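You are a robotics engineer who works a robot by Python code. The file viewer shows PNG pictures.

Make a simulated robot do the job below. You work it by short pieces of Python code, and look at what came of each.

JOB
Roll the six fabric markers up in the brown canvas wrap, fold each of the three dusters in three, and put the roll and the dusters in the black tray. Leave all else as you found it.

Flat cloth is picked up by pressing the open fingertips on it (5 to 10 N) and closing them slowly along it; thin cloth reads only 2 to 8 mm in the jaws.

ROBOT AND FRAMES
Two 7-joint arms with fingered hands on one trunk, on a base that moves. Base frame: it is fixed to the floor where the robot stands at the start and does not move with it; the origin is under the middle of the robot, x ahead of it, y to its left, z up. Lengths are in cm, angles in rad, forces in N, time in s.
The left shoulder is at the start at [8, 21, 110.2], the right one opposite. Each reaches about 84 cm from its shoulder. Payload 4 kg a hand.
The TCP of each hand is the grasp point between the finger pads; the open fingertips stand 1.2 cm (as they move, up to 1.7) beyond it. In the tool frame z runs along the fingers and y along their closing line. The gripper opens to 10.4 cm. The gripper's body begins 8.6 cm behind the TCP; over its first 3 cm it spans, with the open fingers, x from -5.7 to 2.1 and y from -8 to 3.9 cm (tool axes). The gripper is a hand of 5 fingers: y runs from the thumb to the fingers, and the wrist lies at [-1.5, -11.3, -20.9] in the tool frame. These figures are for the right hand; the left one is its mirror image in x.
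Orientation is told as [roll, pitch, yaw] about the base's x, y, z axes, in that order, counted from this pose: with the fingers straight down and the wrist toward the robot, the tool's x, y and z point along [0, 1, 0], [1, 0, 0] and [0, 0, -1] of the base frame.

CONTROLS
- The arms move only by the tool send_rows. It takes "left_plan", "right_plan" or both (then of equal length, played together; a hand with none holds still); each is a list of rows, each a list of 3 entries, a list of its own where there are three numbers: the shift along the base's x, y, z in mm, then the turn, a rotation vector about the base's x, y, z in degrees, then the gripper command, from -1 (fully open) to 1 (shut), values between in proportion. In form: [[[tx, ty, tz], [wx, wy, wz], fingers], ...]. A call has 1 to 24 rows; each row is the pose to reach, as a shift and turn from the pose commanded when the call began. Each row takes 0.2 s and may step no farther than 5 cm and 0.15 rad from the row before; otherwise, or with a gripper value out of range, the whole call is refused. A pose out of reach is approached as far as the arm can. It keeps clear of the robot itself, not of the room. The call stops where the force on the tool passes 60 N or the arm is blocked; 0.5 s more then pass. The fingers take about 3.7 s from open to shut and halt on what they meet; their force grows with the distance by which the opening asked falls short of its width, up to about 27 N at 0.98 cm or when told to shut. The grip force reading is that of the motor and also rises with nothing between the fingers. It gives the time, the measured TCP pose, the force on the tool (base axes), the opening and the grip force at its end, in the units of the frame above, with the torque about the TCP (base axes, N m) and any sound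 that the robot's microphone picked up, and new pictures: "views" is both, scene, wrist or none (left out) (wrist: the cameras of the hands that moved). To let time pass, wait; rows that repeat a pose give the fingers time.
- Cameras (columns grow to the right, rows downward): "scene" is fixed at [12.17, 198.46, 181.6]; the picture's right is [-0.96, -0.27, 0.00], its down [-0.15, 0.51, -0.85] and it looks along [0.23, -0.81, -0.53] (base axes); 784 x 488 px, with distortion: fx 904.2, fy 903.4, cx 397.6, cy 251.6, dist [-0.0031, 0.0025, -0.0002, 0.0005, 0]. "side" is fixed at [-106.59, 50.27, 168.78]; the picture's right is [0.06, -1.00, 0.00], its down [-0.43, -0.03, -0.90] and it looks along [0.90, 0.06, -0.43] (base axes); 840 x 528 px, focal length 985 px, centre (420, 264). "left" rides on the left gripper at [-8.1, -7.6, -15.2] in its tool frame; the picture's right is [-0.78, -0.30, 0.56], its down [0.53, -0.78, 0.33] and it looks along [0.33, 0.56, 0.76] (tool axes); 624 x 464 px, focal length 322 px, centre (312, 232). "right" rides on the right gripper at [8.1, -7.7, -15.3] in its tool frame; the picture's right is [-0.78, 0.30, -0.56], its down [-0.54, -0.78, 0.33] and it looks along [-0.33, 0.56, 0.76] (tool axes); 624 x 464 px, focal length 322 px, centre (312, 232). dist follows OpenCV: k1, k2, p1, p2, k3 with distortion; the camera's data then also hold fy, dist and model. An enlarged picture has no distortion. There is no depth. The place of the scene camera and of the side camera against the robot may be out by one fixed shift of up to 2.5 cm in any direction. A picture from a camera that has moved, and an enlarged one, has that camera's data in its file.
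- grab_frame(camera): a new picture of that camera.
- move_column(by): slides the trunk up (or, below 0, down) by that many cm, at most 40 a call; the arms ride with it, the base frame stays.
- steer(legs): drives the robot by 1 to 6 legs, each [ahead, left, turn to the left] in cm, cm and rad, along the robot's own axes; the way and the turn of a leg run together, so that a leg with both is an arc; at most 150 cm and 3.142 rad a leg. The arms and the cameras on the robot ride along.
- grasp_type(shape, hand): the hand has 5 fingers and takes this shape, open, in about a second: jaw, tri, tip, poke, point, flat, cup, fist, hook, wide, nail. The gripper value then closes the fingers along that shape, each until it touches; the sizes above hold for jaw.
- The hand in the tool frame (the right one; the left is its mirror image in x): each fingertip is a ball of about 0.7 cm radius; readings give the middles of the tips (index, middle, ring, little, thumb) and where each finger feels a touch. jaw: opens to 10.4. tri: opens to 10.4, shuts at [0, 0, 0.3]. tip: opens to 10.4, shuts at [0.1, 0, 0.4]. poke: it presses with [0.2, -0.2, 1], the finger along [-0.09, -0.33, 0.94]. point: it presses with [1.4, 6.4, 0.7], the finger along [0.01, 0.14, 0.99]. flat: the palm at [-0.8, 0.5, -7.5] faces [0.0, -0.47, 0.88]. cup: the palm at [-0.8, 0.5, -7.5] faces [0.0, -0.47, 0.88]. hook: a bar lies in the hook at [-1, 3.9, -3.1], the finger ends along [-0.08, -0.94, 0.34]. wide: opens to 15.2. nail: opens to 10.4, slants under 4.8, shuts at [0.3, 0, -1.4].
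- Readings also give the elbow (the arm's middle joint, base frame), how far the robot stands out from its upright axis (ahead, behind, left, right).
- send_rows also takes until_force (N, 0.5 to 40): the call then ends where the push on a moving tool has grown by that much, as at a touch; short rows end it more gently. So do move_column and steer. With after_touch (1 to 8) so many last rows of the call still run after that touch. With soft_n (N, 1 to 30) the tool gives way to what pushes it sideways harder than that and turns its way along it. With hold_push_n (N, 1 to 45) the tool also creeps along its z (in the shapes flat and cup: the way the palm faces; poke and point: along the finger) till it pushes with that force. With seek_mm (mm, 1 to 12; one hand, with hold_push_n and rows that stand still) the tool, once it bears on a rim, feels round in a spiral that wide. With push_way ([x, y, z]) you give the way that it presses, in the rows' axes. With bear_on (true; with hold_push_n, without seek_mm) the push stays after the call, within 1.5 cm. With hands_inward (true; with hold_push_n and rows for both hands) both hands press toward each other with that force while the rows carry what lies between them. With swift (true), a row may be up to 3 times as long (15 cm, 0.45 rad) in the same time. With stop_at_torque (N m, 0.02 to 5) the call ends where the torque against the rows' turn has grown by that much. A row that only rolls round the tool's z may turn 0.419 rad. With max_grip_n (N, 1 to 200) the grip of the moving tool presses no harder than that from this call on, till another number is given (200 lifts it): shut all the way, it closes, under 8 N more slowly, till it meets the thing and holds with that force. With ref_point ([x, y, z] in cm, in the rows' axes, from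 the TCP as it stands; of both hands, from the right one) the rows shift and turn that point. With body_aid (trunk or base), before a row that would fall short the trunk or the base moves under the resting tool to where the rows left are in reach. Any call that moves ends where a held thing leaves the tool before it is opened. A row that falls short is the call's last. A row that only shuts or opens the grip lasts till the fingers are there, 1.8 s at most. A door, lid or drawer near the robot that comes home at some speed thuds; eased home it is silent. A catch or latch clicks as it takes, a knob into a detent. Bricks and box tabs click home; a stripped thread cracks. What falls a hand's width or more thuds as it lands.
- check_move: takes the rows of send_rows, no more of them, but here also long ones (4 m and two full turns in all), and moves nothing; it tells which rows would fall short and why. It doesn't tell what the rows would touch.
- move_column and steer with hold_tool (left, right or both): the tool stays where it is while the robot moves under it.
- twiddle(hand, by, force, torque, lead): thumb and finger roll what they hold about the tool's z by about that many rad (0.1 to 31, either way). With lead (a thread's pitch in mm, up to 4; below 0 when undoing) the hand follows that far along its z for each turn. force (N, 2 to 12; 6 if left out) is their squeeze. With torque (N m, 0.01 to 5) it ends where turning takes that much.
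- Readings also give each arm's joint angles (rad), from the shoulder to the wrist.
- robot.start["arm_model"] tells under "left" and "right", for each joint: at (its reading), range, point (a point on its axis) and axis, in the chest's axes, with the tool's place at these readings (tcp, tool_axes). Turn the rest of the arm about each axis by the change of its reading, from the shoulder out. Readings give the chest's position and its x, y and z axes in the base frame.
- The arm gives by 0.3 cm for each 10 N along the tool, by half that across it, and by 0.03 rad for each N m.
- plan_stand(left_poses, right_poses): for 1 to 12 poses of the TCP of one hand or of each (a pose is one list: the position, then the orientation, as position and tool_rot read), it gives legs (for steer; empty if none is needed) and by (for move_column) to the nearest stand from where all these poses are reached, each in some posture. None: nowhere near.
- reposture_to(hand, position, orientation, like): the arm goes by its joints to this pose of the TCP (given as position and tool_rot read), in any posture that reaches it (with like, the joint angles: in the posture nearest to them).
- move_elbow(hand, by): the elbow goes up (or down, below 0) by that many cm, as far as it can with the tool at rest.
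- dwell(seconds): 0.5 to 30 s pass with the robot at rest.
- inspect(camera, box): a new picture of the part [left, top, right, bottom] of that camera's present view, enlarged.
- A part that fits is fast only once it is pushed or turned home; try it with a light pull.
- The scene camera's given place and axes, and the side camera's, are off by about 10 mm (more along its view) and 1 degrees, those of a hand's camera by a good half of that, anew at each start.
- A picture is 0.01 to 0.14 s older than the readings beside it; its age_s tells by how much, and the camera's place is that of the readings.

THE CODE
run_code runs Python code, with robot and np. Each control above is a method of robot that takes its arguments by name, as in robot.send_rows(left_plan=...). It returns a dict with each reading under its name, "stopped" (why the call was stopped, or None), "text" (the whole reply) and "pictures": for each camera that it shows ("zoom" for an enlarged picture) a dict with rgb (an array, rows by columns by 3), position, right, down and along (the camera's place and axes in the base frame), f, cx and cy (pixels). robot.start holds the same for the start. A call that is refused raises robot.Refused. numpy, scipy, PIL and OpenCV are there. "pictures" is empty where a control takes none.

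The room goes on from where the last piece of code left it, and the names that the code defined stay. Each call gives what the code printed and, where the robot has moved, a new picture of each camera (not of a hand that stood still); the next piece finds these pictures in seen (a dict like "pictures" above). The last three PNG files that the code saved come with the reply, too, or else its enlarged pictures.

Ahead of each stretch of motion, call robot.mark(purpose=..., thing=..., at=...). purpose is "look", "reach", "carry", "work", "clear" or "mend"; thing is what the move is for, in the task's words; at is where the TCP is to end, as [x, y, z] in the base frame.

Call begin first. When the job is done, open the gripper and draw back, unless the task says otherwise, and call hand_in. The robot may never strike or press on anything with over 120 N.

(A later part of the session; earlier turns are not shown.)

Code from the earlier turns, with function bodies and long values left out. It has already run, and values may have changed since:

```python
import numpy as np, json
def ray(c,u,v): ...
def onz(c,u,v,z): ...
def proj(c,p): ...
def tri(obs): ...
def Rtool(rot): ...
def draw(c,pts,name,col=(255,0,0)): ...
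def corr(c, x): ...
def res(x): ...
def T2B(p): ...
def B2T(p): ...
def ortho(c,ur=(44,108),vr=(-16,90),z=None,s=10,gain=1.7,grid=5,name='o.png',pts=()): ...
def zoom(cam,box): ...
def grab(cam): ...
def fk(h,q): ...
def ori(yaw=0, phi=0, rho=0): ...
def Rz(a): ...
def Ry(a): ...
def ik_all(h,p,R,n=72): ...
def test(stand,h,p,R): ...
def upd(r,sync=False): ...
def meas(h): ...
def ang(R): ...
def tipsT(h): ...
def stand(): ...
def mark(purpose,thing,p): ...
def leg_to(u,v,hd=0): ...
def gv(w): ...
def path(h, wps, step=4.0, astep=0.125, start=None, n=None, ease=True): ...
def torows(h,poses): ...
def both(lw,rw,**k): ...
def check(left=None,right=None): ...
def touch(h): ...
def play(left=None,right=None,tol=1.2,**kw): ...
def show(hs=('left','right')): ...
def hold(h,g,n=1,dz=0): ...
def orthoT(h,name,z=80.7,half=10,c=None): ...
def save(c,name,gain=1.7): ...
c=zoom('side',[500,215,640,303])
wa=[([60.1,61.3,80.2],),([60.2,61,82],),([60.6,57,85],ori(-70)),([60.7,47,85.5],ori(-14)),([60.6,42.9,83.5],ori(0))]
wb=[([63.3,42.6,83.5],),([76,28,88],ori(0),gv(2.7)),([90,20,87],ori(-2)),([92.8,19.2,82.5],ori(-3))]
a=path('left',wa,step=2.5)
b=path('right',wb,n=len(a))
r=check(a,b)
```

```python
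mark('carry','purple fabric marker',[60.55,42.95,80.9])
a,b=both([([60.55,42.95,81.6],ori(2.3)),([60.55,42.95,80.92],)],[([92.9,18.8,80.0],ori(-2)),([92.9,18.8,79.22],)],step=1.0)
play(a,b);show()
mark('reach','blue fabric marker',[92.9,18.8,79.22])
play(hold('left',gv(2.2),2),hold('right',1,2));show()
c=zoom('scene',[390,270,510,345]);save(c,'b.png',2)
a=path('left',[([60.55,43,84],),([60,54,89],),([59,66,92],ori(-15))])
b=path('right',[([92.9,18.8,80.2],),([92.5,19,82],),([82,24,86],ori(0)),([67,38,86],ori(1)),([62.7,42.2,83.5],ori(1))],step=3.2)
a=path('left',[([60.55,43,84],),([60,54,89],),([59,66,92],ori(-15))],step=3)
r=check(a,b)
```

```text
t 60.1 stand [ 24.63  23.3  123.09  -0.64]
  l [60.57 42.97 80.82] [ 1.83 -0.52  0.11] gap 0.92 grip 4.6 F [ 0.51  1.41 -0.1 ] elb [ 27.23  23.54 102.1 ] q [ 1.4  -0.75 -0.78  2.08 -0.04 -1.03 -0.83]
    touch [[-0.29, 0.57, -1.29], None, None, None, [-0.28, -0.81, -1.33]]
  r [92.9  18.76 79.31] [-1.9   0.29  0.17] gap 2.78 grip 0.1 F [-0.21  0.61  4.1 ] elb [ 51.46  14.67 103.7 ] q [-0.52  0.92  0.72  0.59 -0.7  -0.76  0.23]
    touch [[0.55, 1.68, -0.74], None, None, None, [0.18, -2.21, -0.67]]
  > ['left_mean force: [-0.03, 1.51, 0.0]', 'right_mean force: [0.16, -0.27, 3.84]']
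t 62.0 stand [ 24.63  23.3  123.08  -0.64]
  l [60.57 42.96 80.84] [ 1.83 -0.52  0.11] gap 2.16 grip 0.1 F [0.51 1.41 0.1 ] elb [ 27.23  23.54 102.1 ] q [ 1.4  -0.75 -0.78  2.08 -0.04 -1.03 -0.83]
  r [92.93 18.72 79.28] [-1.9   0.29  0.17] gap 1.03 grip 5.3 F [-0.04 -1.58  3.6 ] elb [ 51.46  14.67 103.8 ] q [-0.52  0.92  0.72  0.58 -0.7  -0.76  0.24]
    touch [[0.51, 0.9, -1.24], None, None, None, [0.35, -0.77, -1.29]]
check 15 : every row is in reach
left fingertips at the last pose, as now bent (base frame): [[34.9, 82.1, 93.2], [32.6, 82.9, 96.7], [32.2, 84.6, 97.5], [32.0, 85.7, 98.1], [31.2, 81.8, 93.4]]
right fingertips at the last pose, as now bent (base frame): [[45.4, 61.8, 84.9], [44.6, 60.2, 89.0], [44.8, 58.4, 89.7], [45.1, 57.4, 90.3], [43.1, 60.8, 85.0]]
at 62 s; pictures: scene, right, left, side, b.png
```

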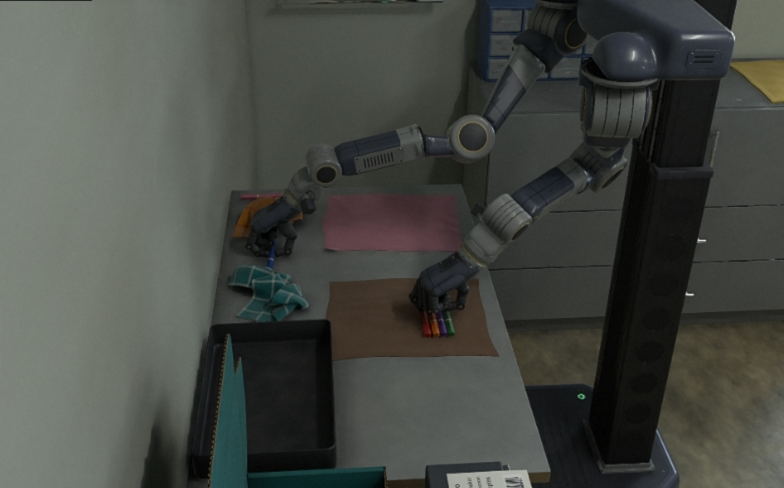

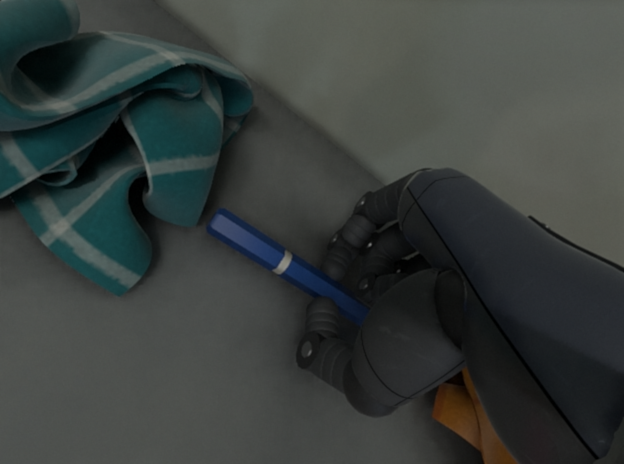

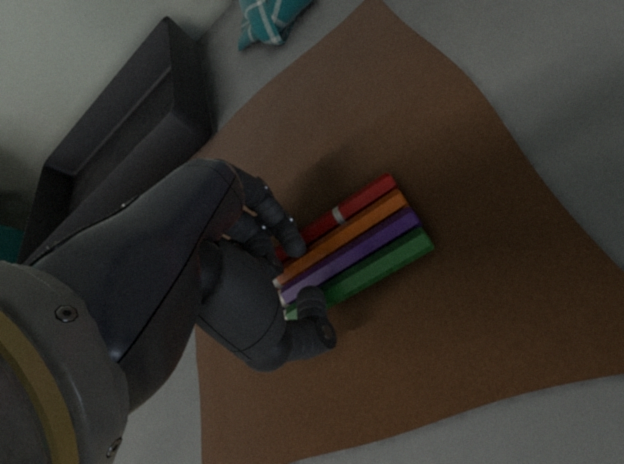

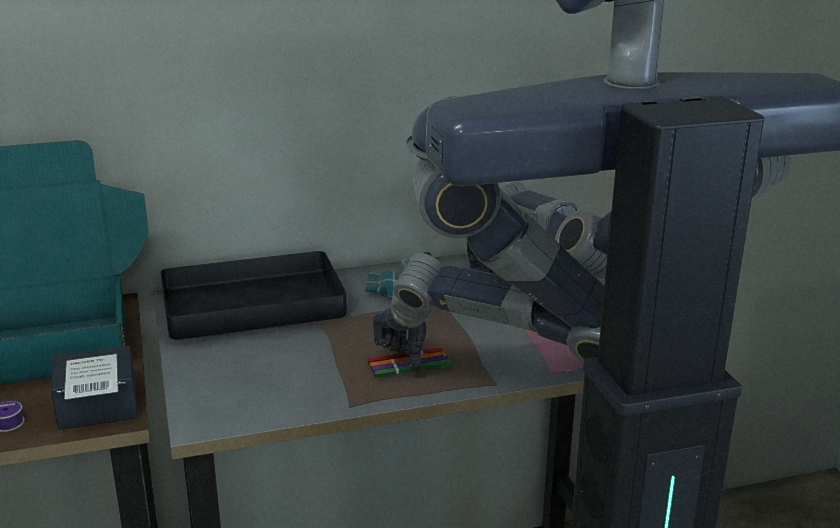

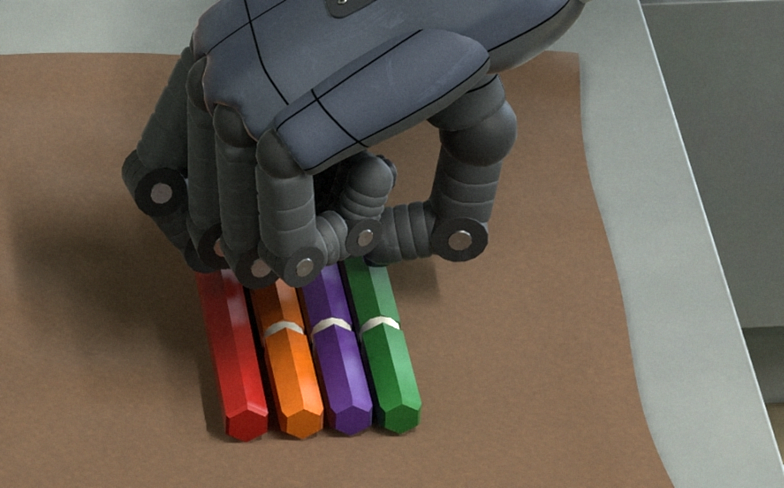

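```python
mark('carry','blue fabric marker',[62.7,42.2,83.5])
play(a,b);show()
orthoT('right','b.png',z=meas('right')[0][2]+1.35);orthoT('right','c.png',z=80.85)
c=zoom('scene',[400,295,480,345]);save(c,'a.png',2)
```

```text
t 66.1 stand [ 24.63  23.3  123.1   -0.64]
  l [59.01 66.06 91.86] [-15.3   -0.11   0.17] gap 2.16 grip 0.1 F [ 1.28  1.77 -0.6 ] elb [31.38 53.52 94.5 ] q [ 1.58  0.36 -0.65  1.89  0.83 -1.78 -0.84]
  r [62.64 42.2  83.49] [ 1.14 -0.11 -0.11] gap 0.97 grip 4.9 F [ 1.34 -2.18  1.1 ] elb [31.79 18.49 97.7 ] q [-1.52  0.62  0.67  1.24 -0.86 -1.31  0.87]
    touch [[0.42, 0.58, -1.32], None, None, None, [0.35, -0.82, -1.26]]
at 66 s; pictures: scene, right, left, side, b.png, c.png, a.png
```

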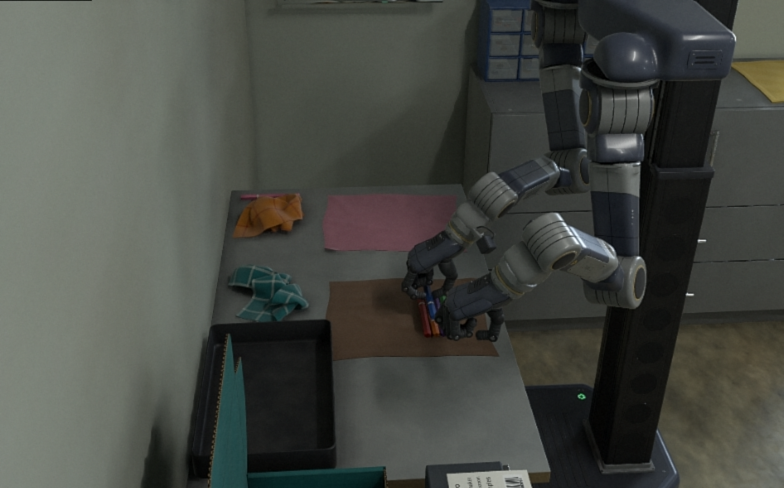

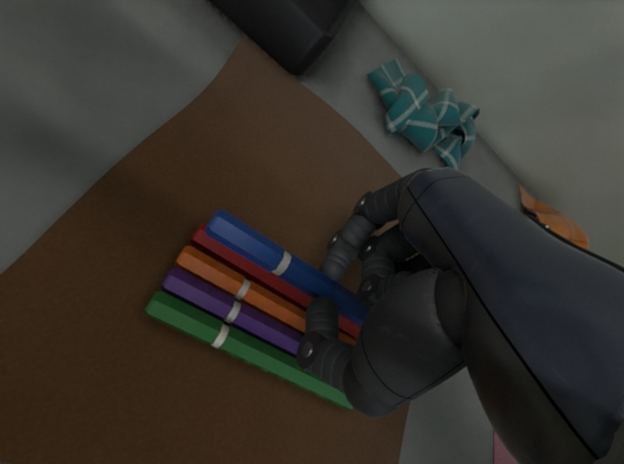

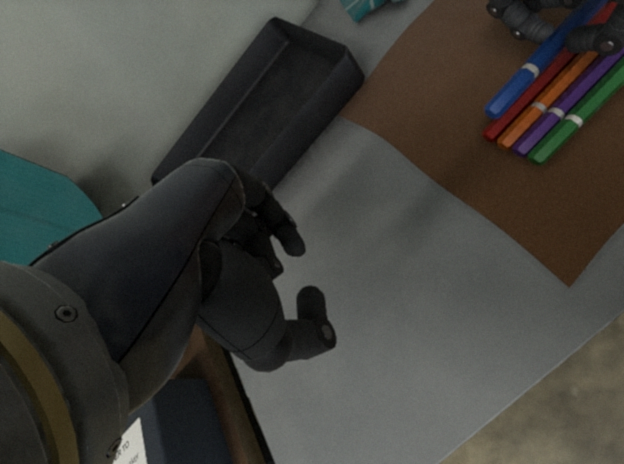

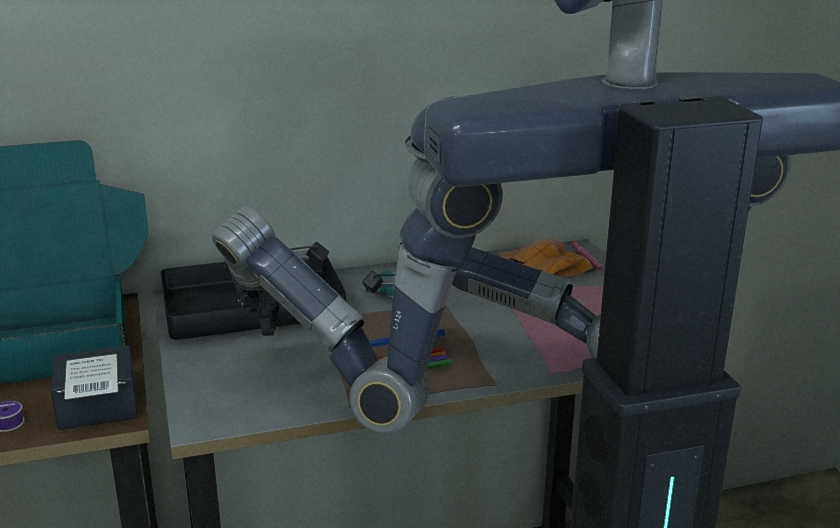

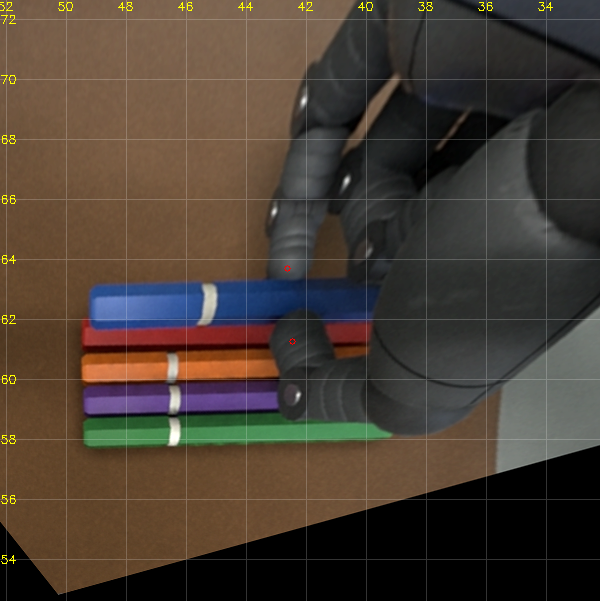

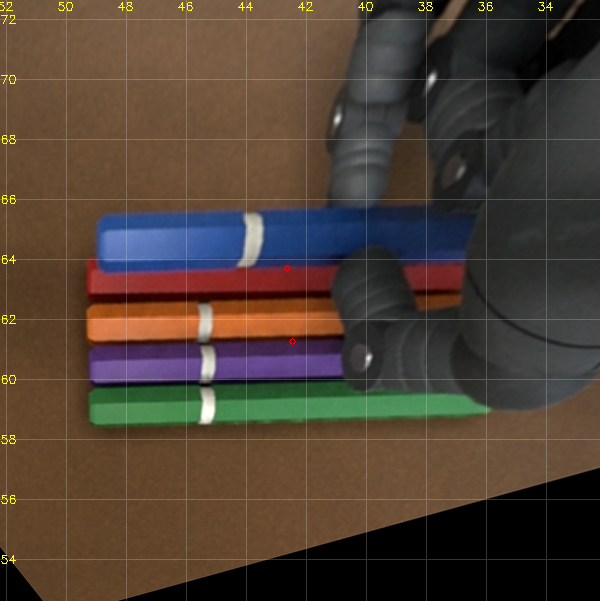

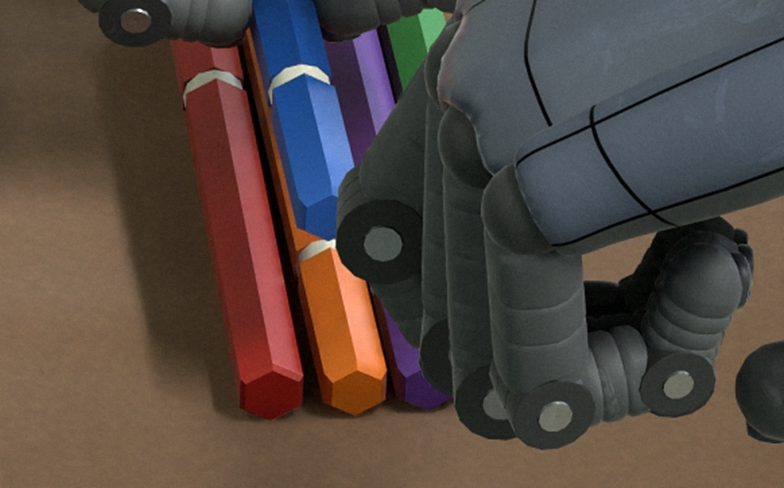

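```python
mark('carry','blue fabric marker',[62.08,42.3,80.8])
b=path('right',[([62.1,42.3,81.5],ori(0.9)),([62.1,42.3,80.8],)],step=0.8)
play(right=b);show(['right'])
play(right=hold('right',gv(2.2),2));show(['right'])
orthoT('right','c.png',z=82.05)
c=zoom('scene',[400,295,480,345]);save(c,'a.png',2)
c=zoom('left',[440,20,624,190]);save(c,'b.png',2)
```

```text
t 67.4 stand [ 24.63  23.3  123.1   -0.64]
  r [62.03 42.3  80.75] [ 1.14 -0.11 -0.23] gap 0.97 grip 5.5 F [ 1.13 -0.41  1.9 ] elb [31.67 17.58 97.2 ] q [-1.53  0.58  0.67  1.19 -0.86 -1.26  0.94]
    touch [[0.42, 0.65, -1.29], None, None, None, [0.29, -0.81, -1.3]]
  > ['left_mean force: [0.64, 2.18, -0.64]', 'right_mean force: [1.19, -0.05, 1.98]']
t 68.9 stand [ 24.63  23.3  123.1   -0.64]
  r [62.04 42.31 80.78] [ 1.14 -0.11 -0.11] gap 2.14 grip 0.1 F [ 1.13 -0.41  2.  ] elb [31.67 17.58 97.2 ] q [-1.53  0.58  0.67  1.19 -0.86 -1.26  0.94]
at 69 s; pictures: scene, right, side, c.png, a.png, b.png
```

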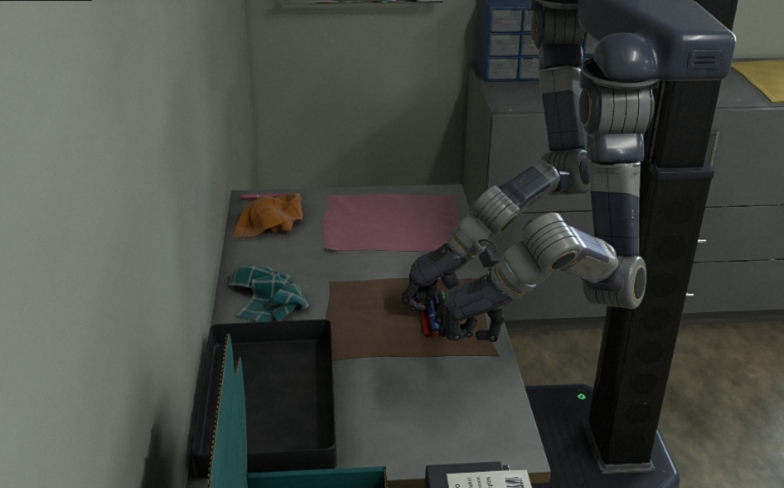

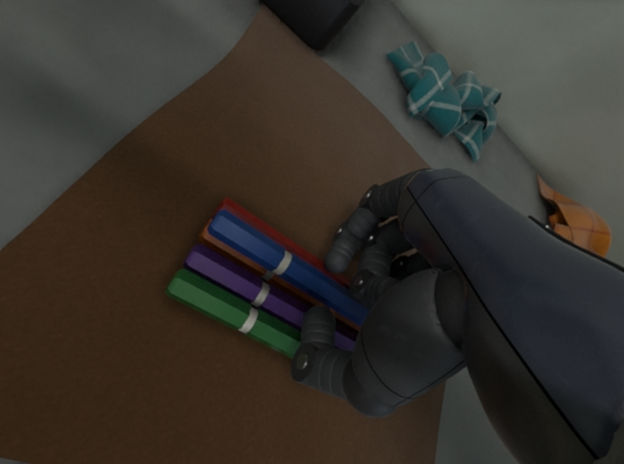

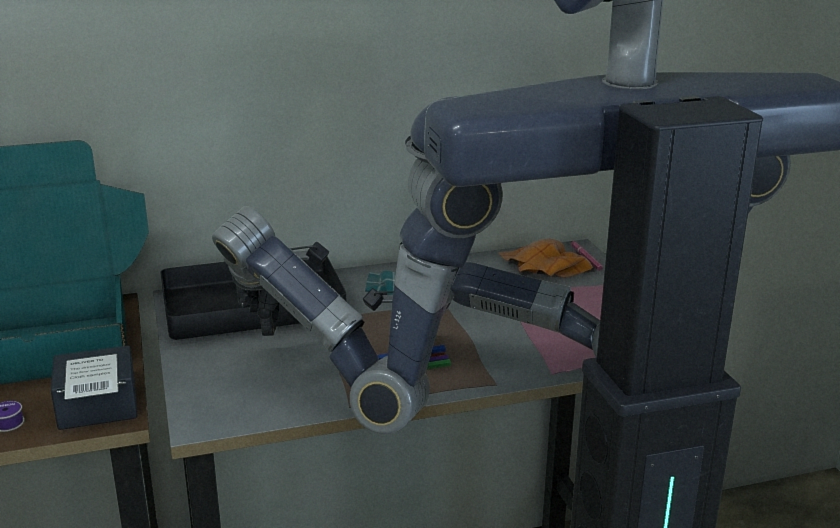

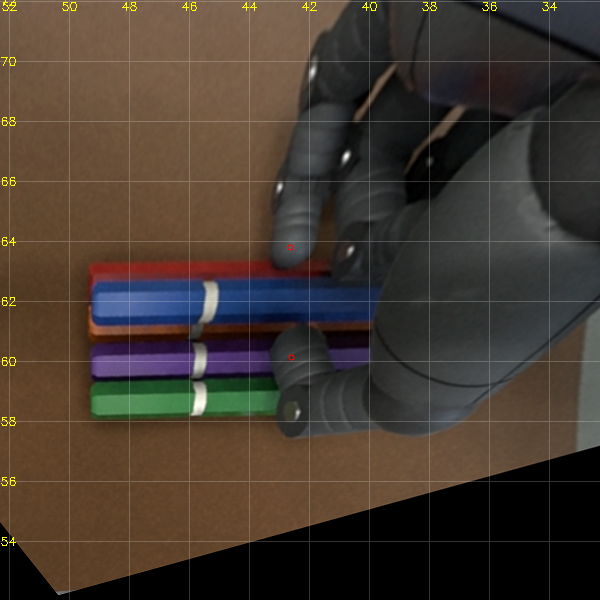

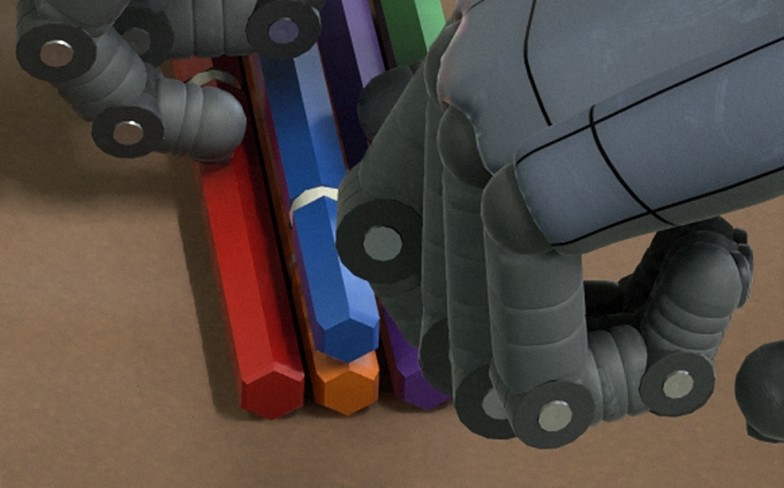

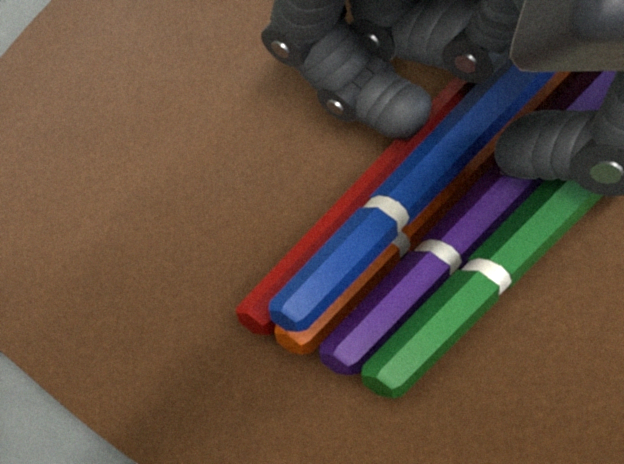

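```python
A=zoom('scene',[228,183,312,240]);Bc=zoom('side',[495,228,615,290]);Cc=zoom('right',[500,150,624,280])
save(A,'a.png',2);save(Bc,'b.png',2);save(Cc,'c.png',2.2)
print(A['rgb'].shape,Bc['rgb'].shape,Cc['rgb'].shape)
```

```text
(488, 784, 3) (528, 840, 3) (464, 624, 3)
at 69 s; pictures: a.png, b.png, c.png
```

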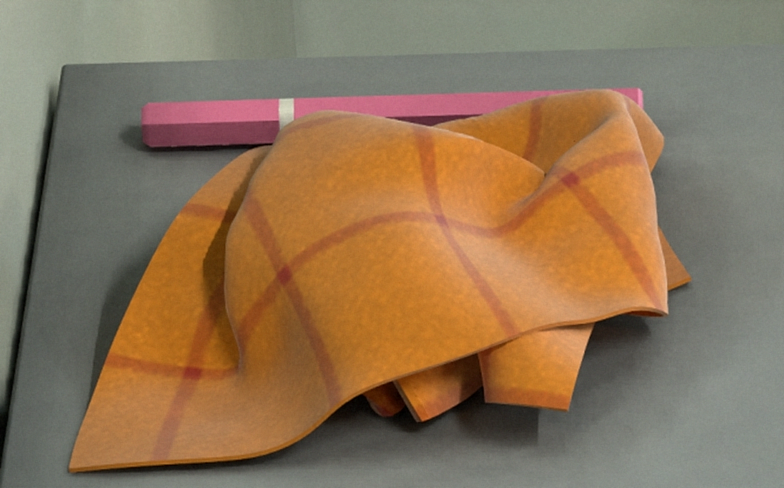

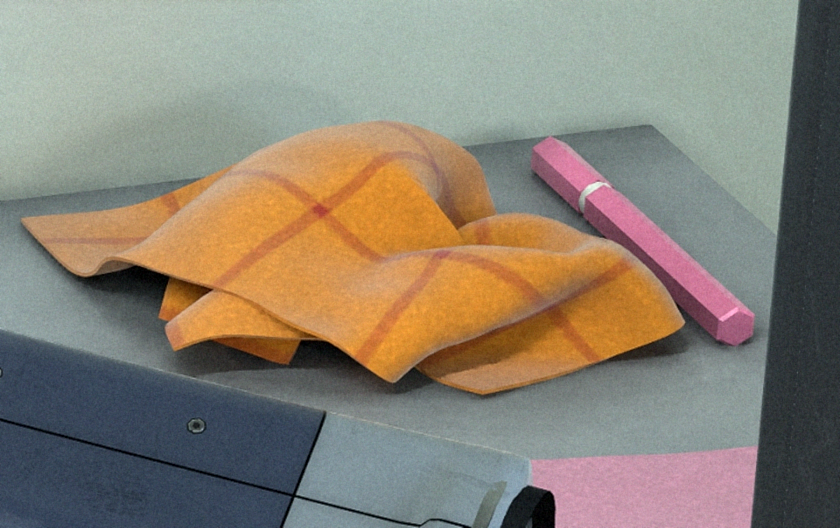

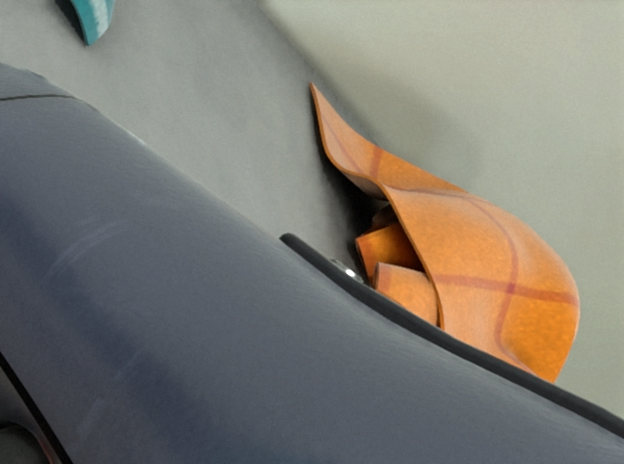

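```python
def triT(*obs):
    p,e=tri(obs);return B2T(p),e
for n,pa,pb in [('corner far',(69,471),(21,216)),('near-right tip',(664,142),(685,322)),('cross mid',(441,219),(321,211)),('cross near',(571,178),(443,255)),('line at flank',(537,100),(483,219)),('line top',(422,126),(392,155)),('bottom corner',(691,282),(484,393)),('edge',(667,314),(394,381)),('marker far',(143,124),(545,158)),('marker near',(642,108),(735,326)),('band',(286,101),(597,183))]:
    print(n,*triT((A,*pa),(Bc,*pb)))
for st_ in [(24.6,23.3,123,-0.6),(24.6,23.3,115,-0.6),(29,23.3,123,-0.6)]:
    print([test(st_,'right',[94.2,-6.6,79.3],ori(-90,0,r_)) for r_ in (10,15,18,25)],[test(st_,'right',[94.2,-6.6,79.3],ori(90,0,-r_)) for r_ in (25,35,45)])
```

```text
corner far [101.75  11.02  80.26] [0.06, 0.06]
near-right tip [86.92 -4.32 81.11] [0.26, 0.26]
cross mid [92.36  5.09 83.83] [0.02, 0.02]
cross near [89.09  2.55 83.51] [0.04, 0.04]
line at flank [89.87  0.84 84.51] [0.41, 0.41]
line top [92.84  2.67 85.2 ] [0.07, 0.07]
bottom corner [86.14  2.35 80.25] [0.03, 0.03]
edge [86.71  4.98 80.76] [0.0, 0.0]
marker far [100.95  -6.37  80.63] [0.11, 0.11]
marker near [87.48 -6.38 80.75] [0.02, 0.02]
band [97.06 -6.27 81.35] [0.02, 0.02]
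['D62 NO', 'D60 NO', 'D59 m0.46 sw-110 ez112', 'D58 m0.70 sw-60 ez106'] ['D63 NO', 'D61 NO', 'D59 m0.29 sw-29 ez105']
['D59 m0.53 sw-110 ez109', 'D57 m0.74 sw29 ez100', 'D57 m0.83 sw49 ez101', 'D55 m0.99 sw59 ez100'] ['D60 NO', 'D58 m0.71 sw-70 ez103', 'D56 m0.64 sw-40 ez97']
['D57 m0.73 sw20 ez104', 'D56 m0.87 sw40 ez104', 'D55 m0.94 sw49 ez104', 'D54 m1.06 sw49 ez103'] ['D59 m0.52 sw-80 ez110', 'D57 m0.64 sw-40 ez104', 'D56 m0.48 sw-40 ez101']
at 69 s; pictures: none, as the robot has not moved
```

```python
mark('reach','pink fabric marker',[94.2,-6.4,84])
b=path('right',[([62.1,42.3,84],),([70,25,90],ori(-25,0,3),gv(2.5)),([87,-5,90],ori(-84,0,12))])
r=check(right=b)
if r['text'].startswith('every row'):
    play(right=b);show(['right'])
    upd(robot.steer(legs=[[4.5,0,0]]),True)
    b=path('right',[([94,-6.5,88],ori(-90,0,12)),([94.2,-6.5,84],)],step=2.5)
    r=check(right=b)
    if r['text'].startswith('every row'):play(right=b)
    show()
    orthoT('right','a.png',half=12)
    c=zoom('side',[495,200,635,288]);save(c,'b.png',2)
```

```text
check 16 : every row is in reach
right fingertips at the last pose, as now bent (base frame): [[84.3, 23.3, 91.4], [81.6, 24.4, 94.5], [79.8, 24.0, 95.0], [78.7, 23.4, 95.3], [82.6, 26.6, 91.5]]
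t 72.6 stand [ 24.63  23.3  123.11  -0.64]
  r [87.03 -5.   90.06] [-84.06  -0.    11.97] gap 2.42 grip 0.1 F [-1.43 -0.12  0.2 ] elb [ 51.84  14.85 104.3 ] q [-0.51  0.93  0.9   1.07 -1.23 -1.31  1.29]
check 5 : every row is in reach
right fingertips at the last pose, as now bent (base frame): [[91.3, 24.0, 85.4], [88.9, 25.7, 88.4], [87.1, 25.4, 88.8], [86.0, 25.0, 89.3], [90.1, 27.8, 85.5]]
t 75.6 stand [ 28.75  23.64 123.11  -0.18]
  l [63.37 65.96 91.85] [-15.3   -0.29   0.17] gap 2.16 grip 0.0 F [ 0.91  1.05 -0.6 ] elb [35.74 53.53 94.5 ] q [ 1.58  0.36 -0.65  1.89  0.83 -1.78 -0.84]
  r [94.19 -6.48 83.95] [-90.07  -0.11  12.09] gap 2.42 grip 0.0 F [ 1.37 -0.92  2.3 ] elb [ 58.78  11.38 105.2 ] q [-0.34  0.97  0.85  0.69 -1.31 -1.23  1.6 ]
at 76 s; pictures: scene, right, left, side, a.png, b.png
```

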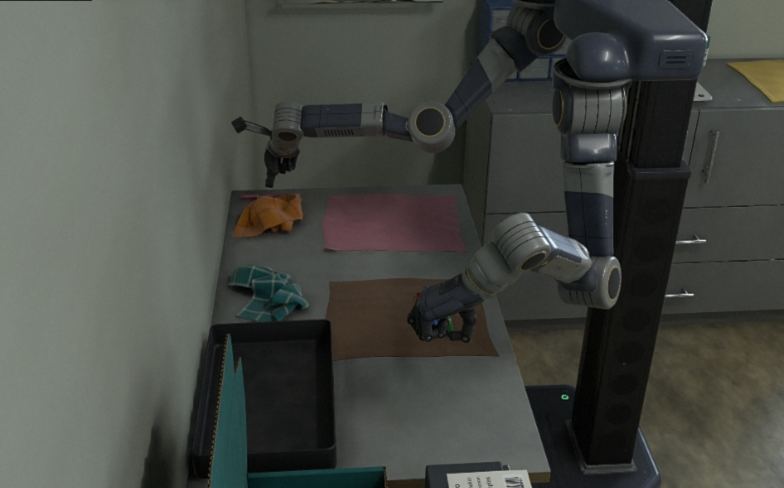

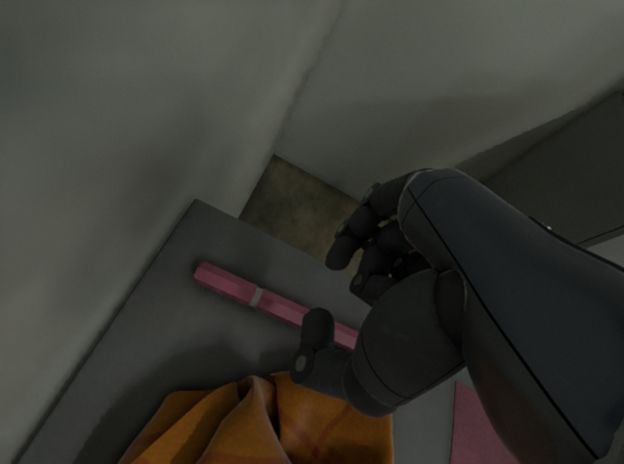

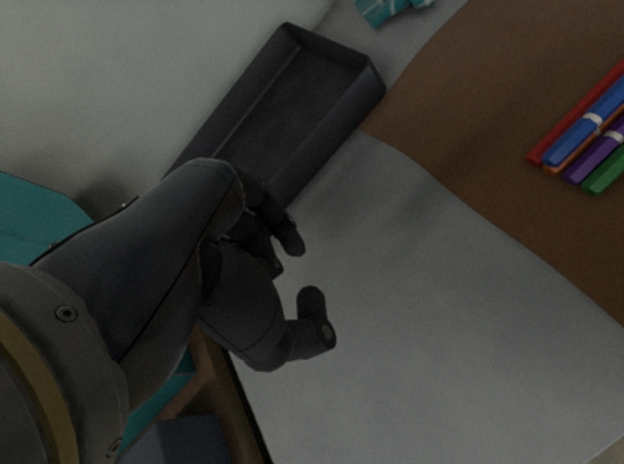

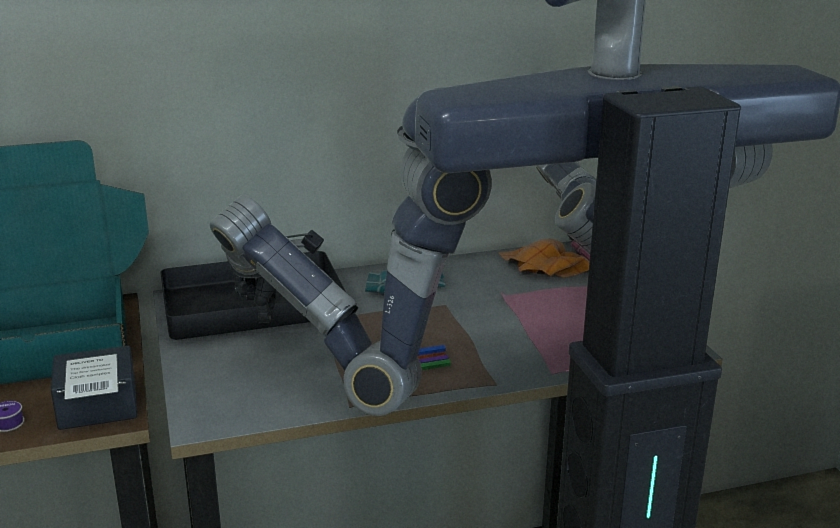

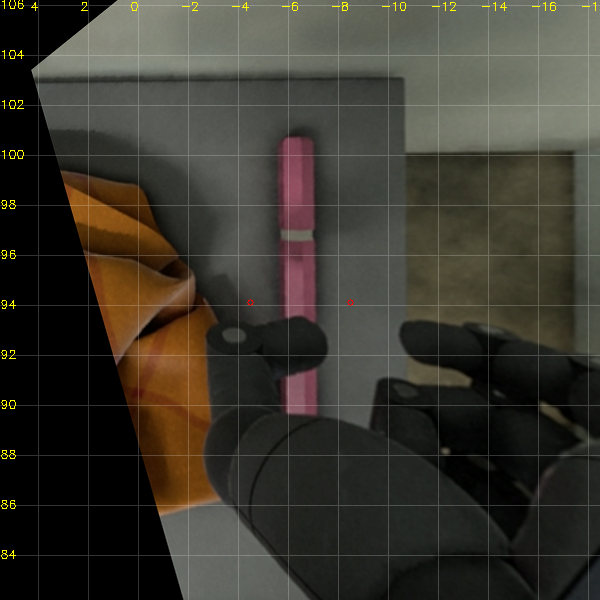

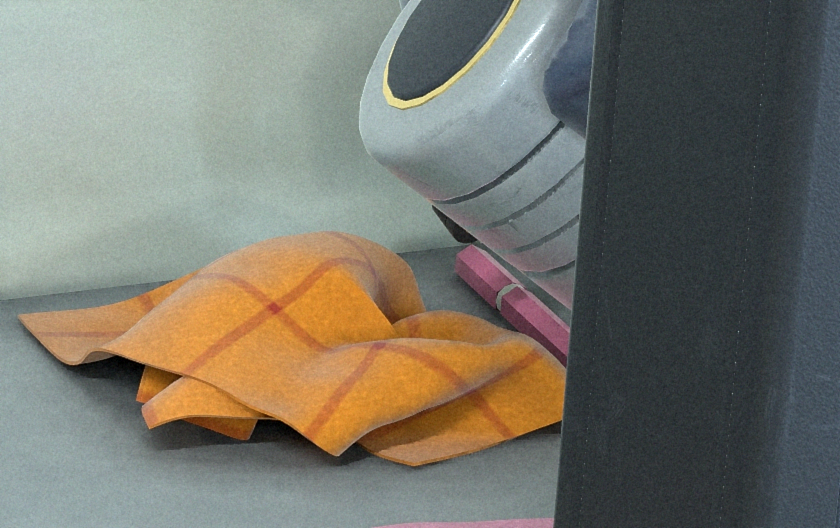

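```python
mark('reach','pink fabric marker',[94.15,-6.6,79.2])
b=path('right',[([94.15,-6.6,80.2],ori(-90.5,0,12)),([94.15,-6.6,79.18],)],step=1.0)
play(right=b);show(['right'])
play(right=hold('right',1,2));show(['right'])
```

```text
t 77.2 stand [ 28.75  23.64 123.11  -0.18]
  r [94.16 -6.61 79.3 ] [-90.48  -0.11  12.09] gap 2.44 grip 0.1 F [ 0.28 -1.59  4.2 ] elb [ 59.02   9.7  104.7 ] q [-0.27  0.95  0.82  0.52 -1.34 -1.15  1.75]
    touch [None, None, None, None, [-0.14, -2.2, -0.72]]
  > ['left_mean force: [0.47, 1.24, -0.56]', 'right_mean force: [0.82, -1.63, 4.23]']
t 78.9 stand [ 28.75  23.64 123.11  -0.18]
  r [94.12 -6.61 79.27] [-90.48  -0.11  12.03] gap 0.9 grip 4.9 F [ 0.1  -2.37  4.2 ] elb [ 59.02   9.7  104.7 ] q [-0.27  0.95  0.82  0.52 -1.34 -1.15  1.75]
    touch [[0.44, 0.68, -1.3], None, None, None, [0.18, -0.72, -1.29]]
at 79 s; pictures: scene, right, side
```

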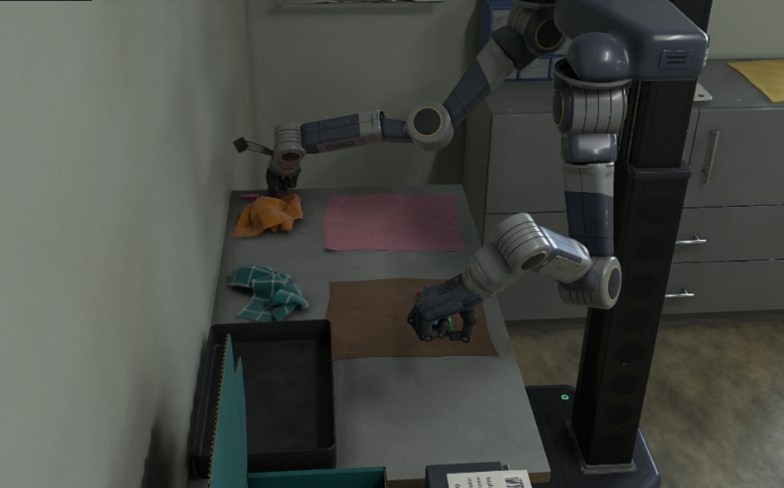

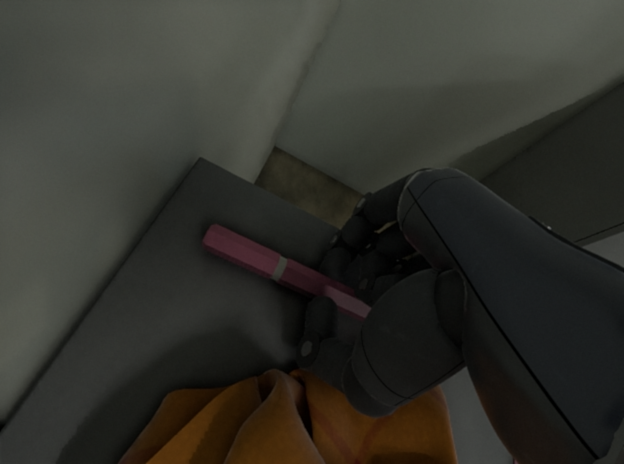

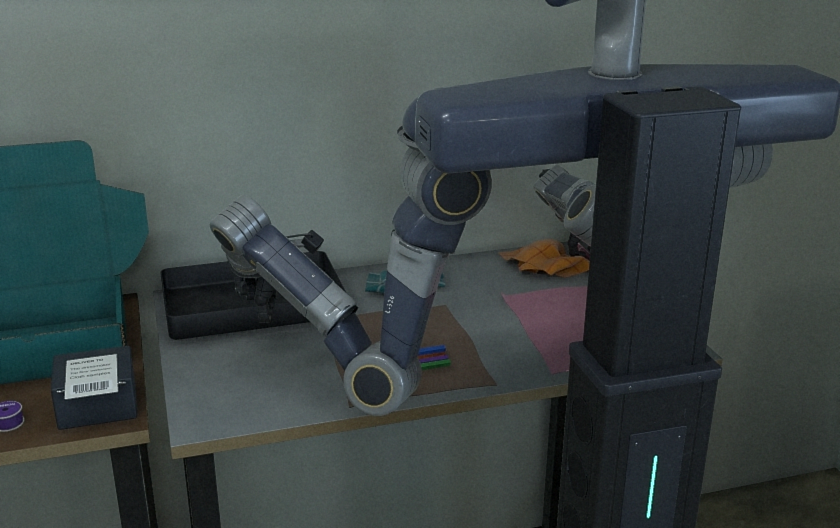

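```python
mark('carry','pink fabric marker',[60.6,42.5,84])
b=path('right',[([94.1,-6.6,80.2],),([93.8,-6.5,83],),([90,-3,88],ori(-80,0,12)),([72,24,88.5],ori(-25,0,12)),([62,40,86.5],ori(0,0,12)),([60.65,42.5,84.3],ori(1,0,12))],step=3.5)
r=check(right=b)
if r['text'].startswith('every row'):
    play(right=b);show(['right'])
    orthoT('right','b.png',z=meas('right')[0][2]+1.35);orthoT('right','c.png',z=82.05)
    c=zoom('left',[470,0,624,200]);save(c,'a.png',2)
```

```text
check 21 : every row is in reach
right fingertips at the last pose, as now bent (base frame): [[43.5, 61.1, 85.7], [43.0, 58.7, 89.5], [43.1, 56.9, 89.8], [43.6, 55.7, 90.1], [41.3, 60.1, 85.8]]
t 83.5 stand [ 28.75  23.64 123.09  -0.18]
  r [60.59 42.53 84.22] [ 0.91  0.11 11.69] gap 0.62 grip 5.1 F [ 1.62 -0.8   0.5 ] elb [35.75 11.53 94.5 ] q [-1.57  0.37  0.45  1.51 -0.64 -1.36  1.13]
    touch [[0.29, 0.47, -1.06], None, None, None, [0.21, -0.84, -1.18]]
at 83 s; pictures: scene, right, side, b.png, c.png, a.png
```

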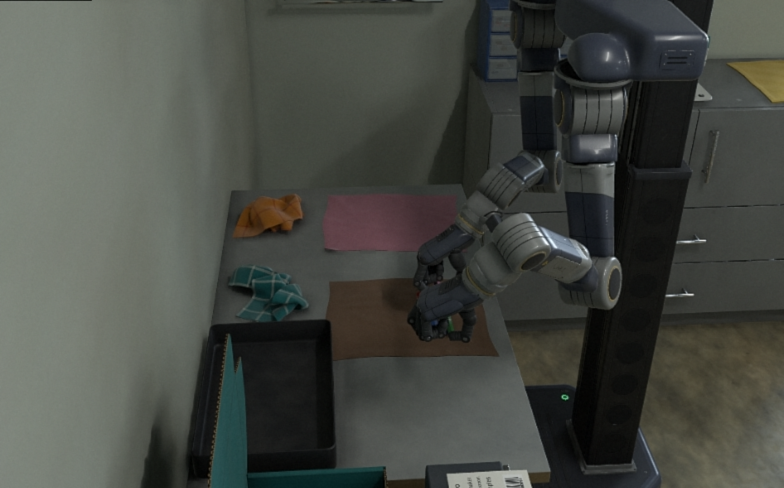

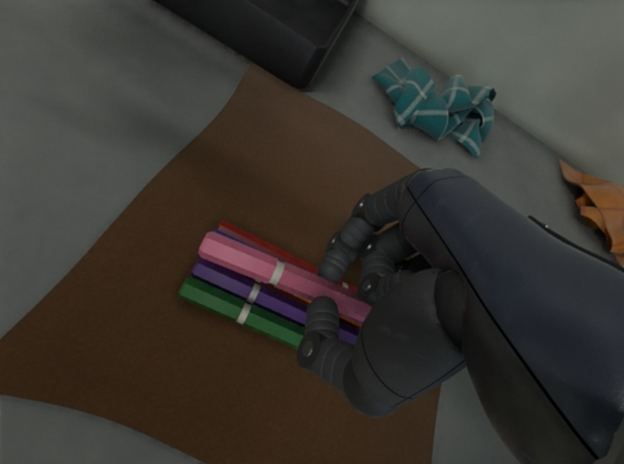

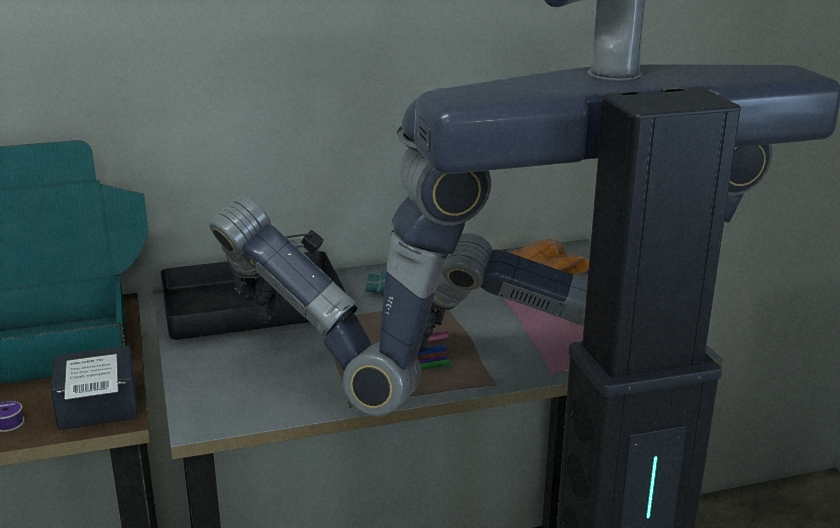

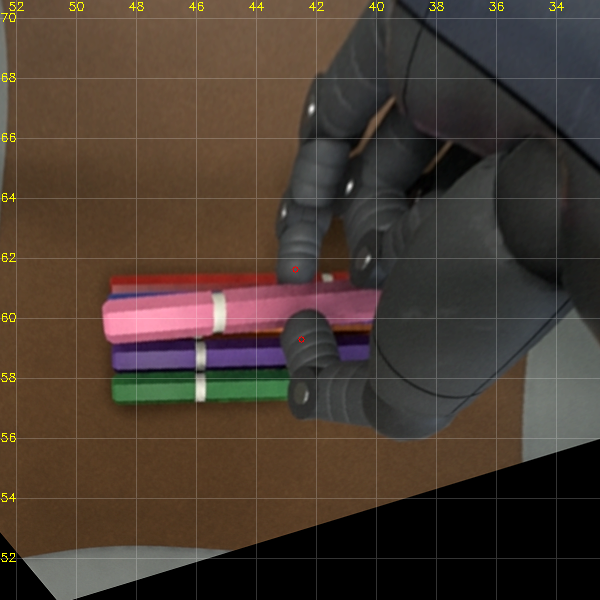

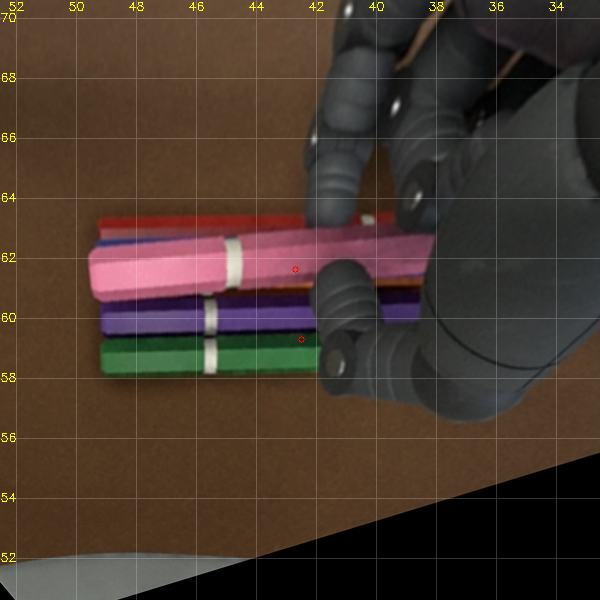

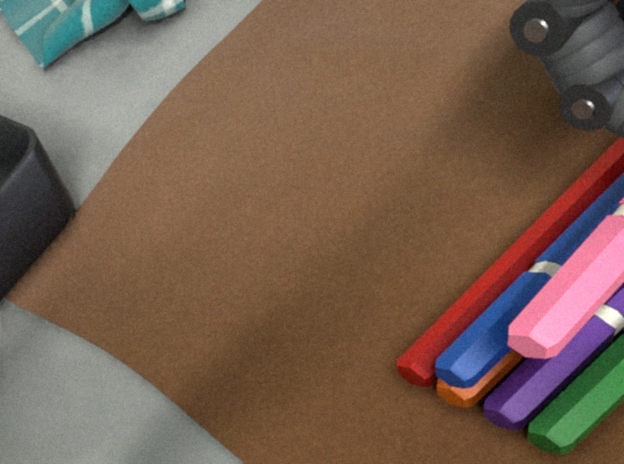

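```python
cr=zoom('right',[160,190,320,320]);save(cr,'a.png',2)
cs=zoom('side',[405,315,485,378]);save(cs,'b.png',2)
cl=c
u,v=proj(cr,T2B([59.87,48.9,85.57]));print(u,v,triT((cr,u,v),(cl,532,340)))
u,v=proj(cr,T2B([60.15,49.0,82.05]));print(triT((cr,u,v),(cl,505,410)))
u,v=proj(cr,T2B([58.7,49.05,82.05]));print(triT((cr,u,v),(cl,550,437)))
print(B2T(onz(cl,456,371,82.05)))
```

```text
189.68238788900976 190.4129024907767 (array([60.07, 48.91, 85.37]), [0.1, 0.1])
(array([60.47, 49.07, 81.26]), [0.02, 0.02])
(array([59.02, 49.14, 81.13]), [0.05, 0.05])
[62.14 49.   82.05]
at 83 s; pictures: a.png, b.png
```

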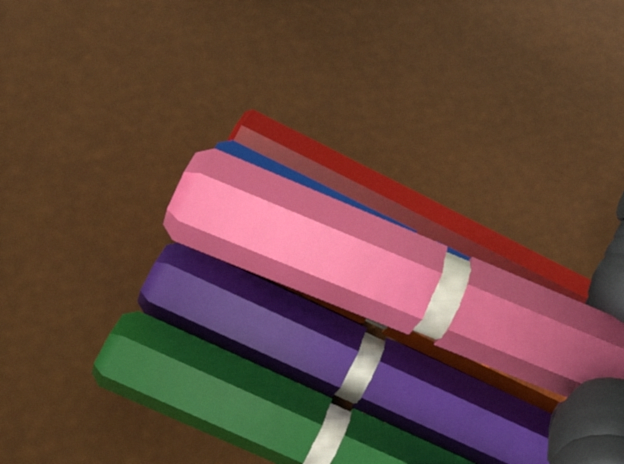

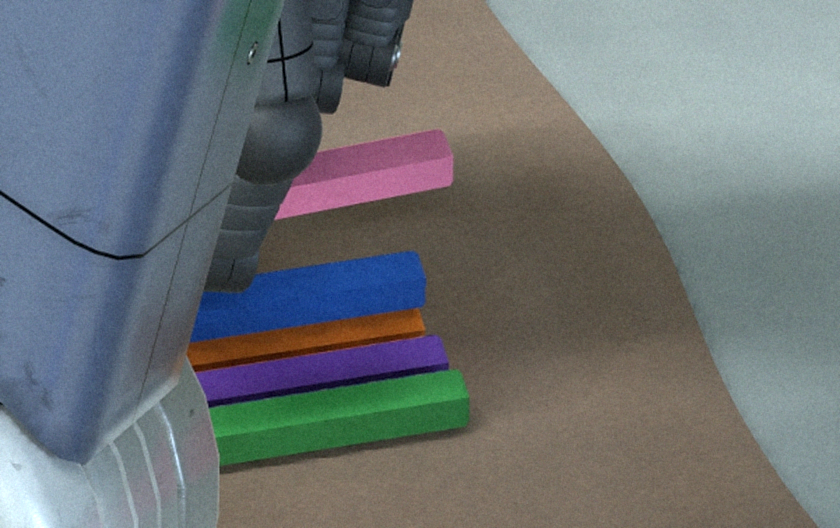

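```python
R=ori(-1.8,27,12);off=np.array([0.25,-0.18,-1.15])
p=np.array([60.55,42.6,82.95])-R@off
mark('carry','pink fabric marker',p)
b=path('right',[(p+[0,0,1.0],R),(p,)],step=0.8)
r=check(right=b)
if r['text'].startswith('every row'):
    play(right=b);show(['right'])
    c=zoom('left',[470,0,624,200]);save(c,'a.png',2)
    orthoT('right','b.png',z=82.95)
```

```text
check 7 : every row is in reach
right fingertips at the last pose, as now bent (base frame): [[43.3, 61.1, 83.5], [41.2, 58.2, 86.7], [41.4, 56.3, 86.8], [41.4, 55.1, 87.0], [41.3, 60.3, 82.7]]
t 85.2 stand [ 28.75  23.64 123.15  -0.18]
  r [61.16 42.58 81.96] [-1.78 26.81 11.8 ] gap 0.62 grip 5.0 F [-1.21  0.76  1.4 ] elb [36.29  7.72 93.6 ] q [-1.55  0.25  0.15  1.3  -1.15 -1.26  1.65]
    touch [[0.32, 0.54, -1.06], None, None, None, [0.2, -0.84, -1.16]]
at 85 s; pictures: scene, right, side, a.png, b.png
```

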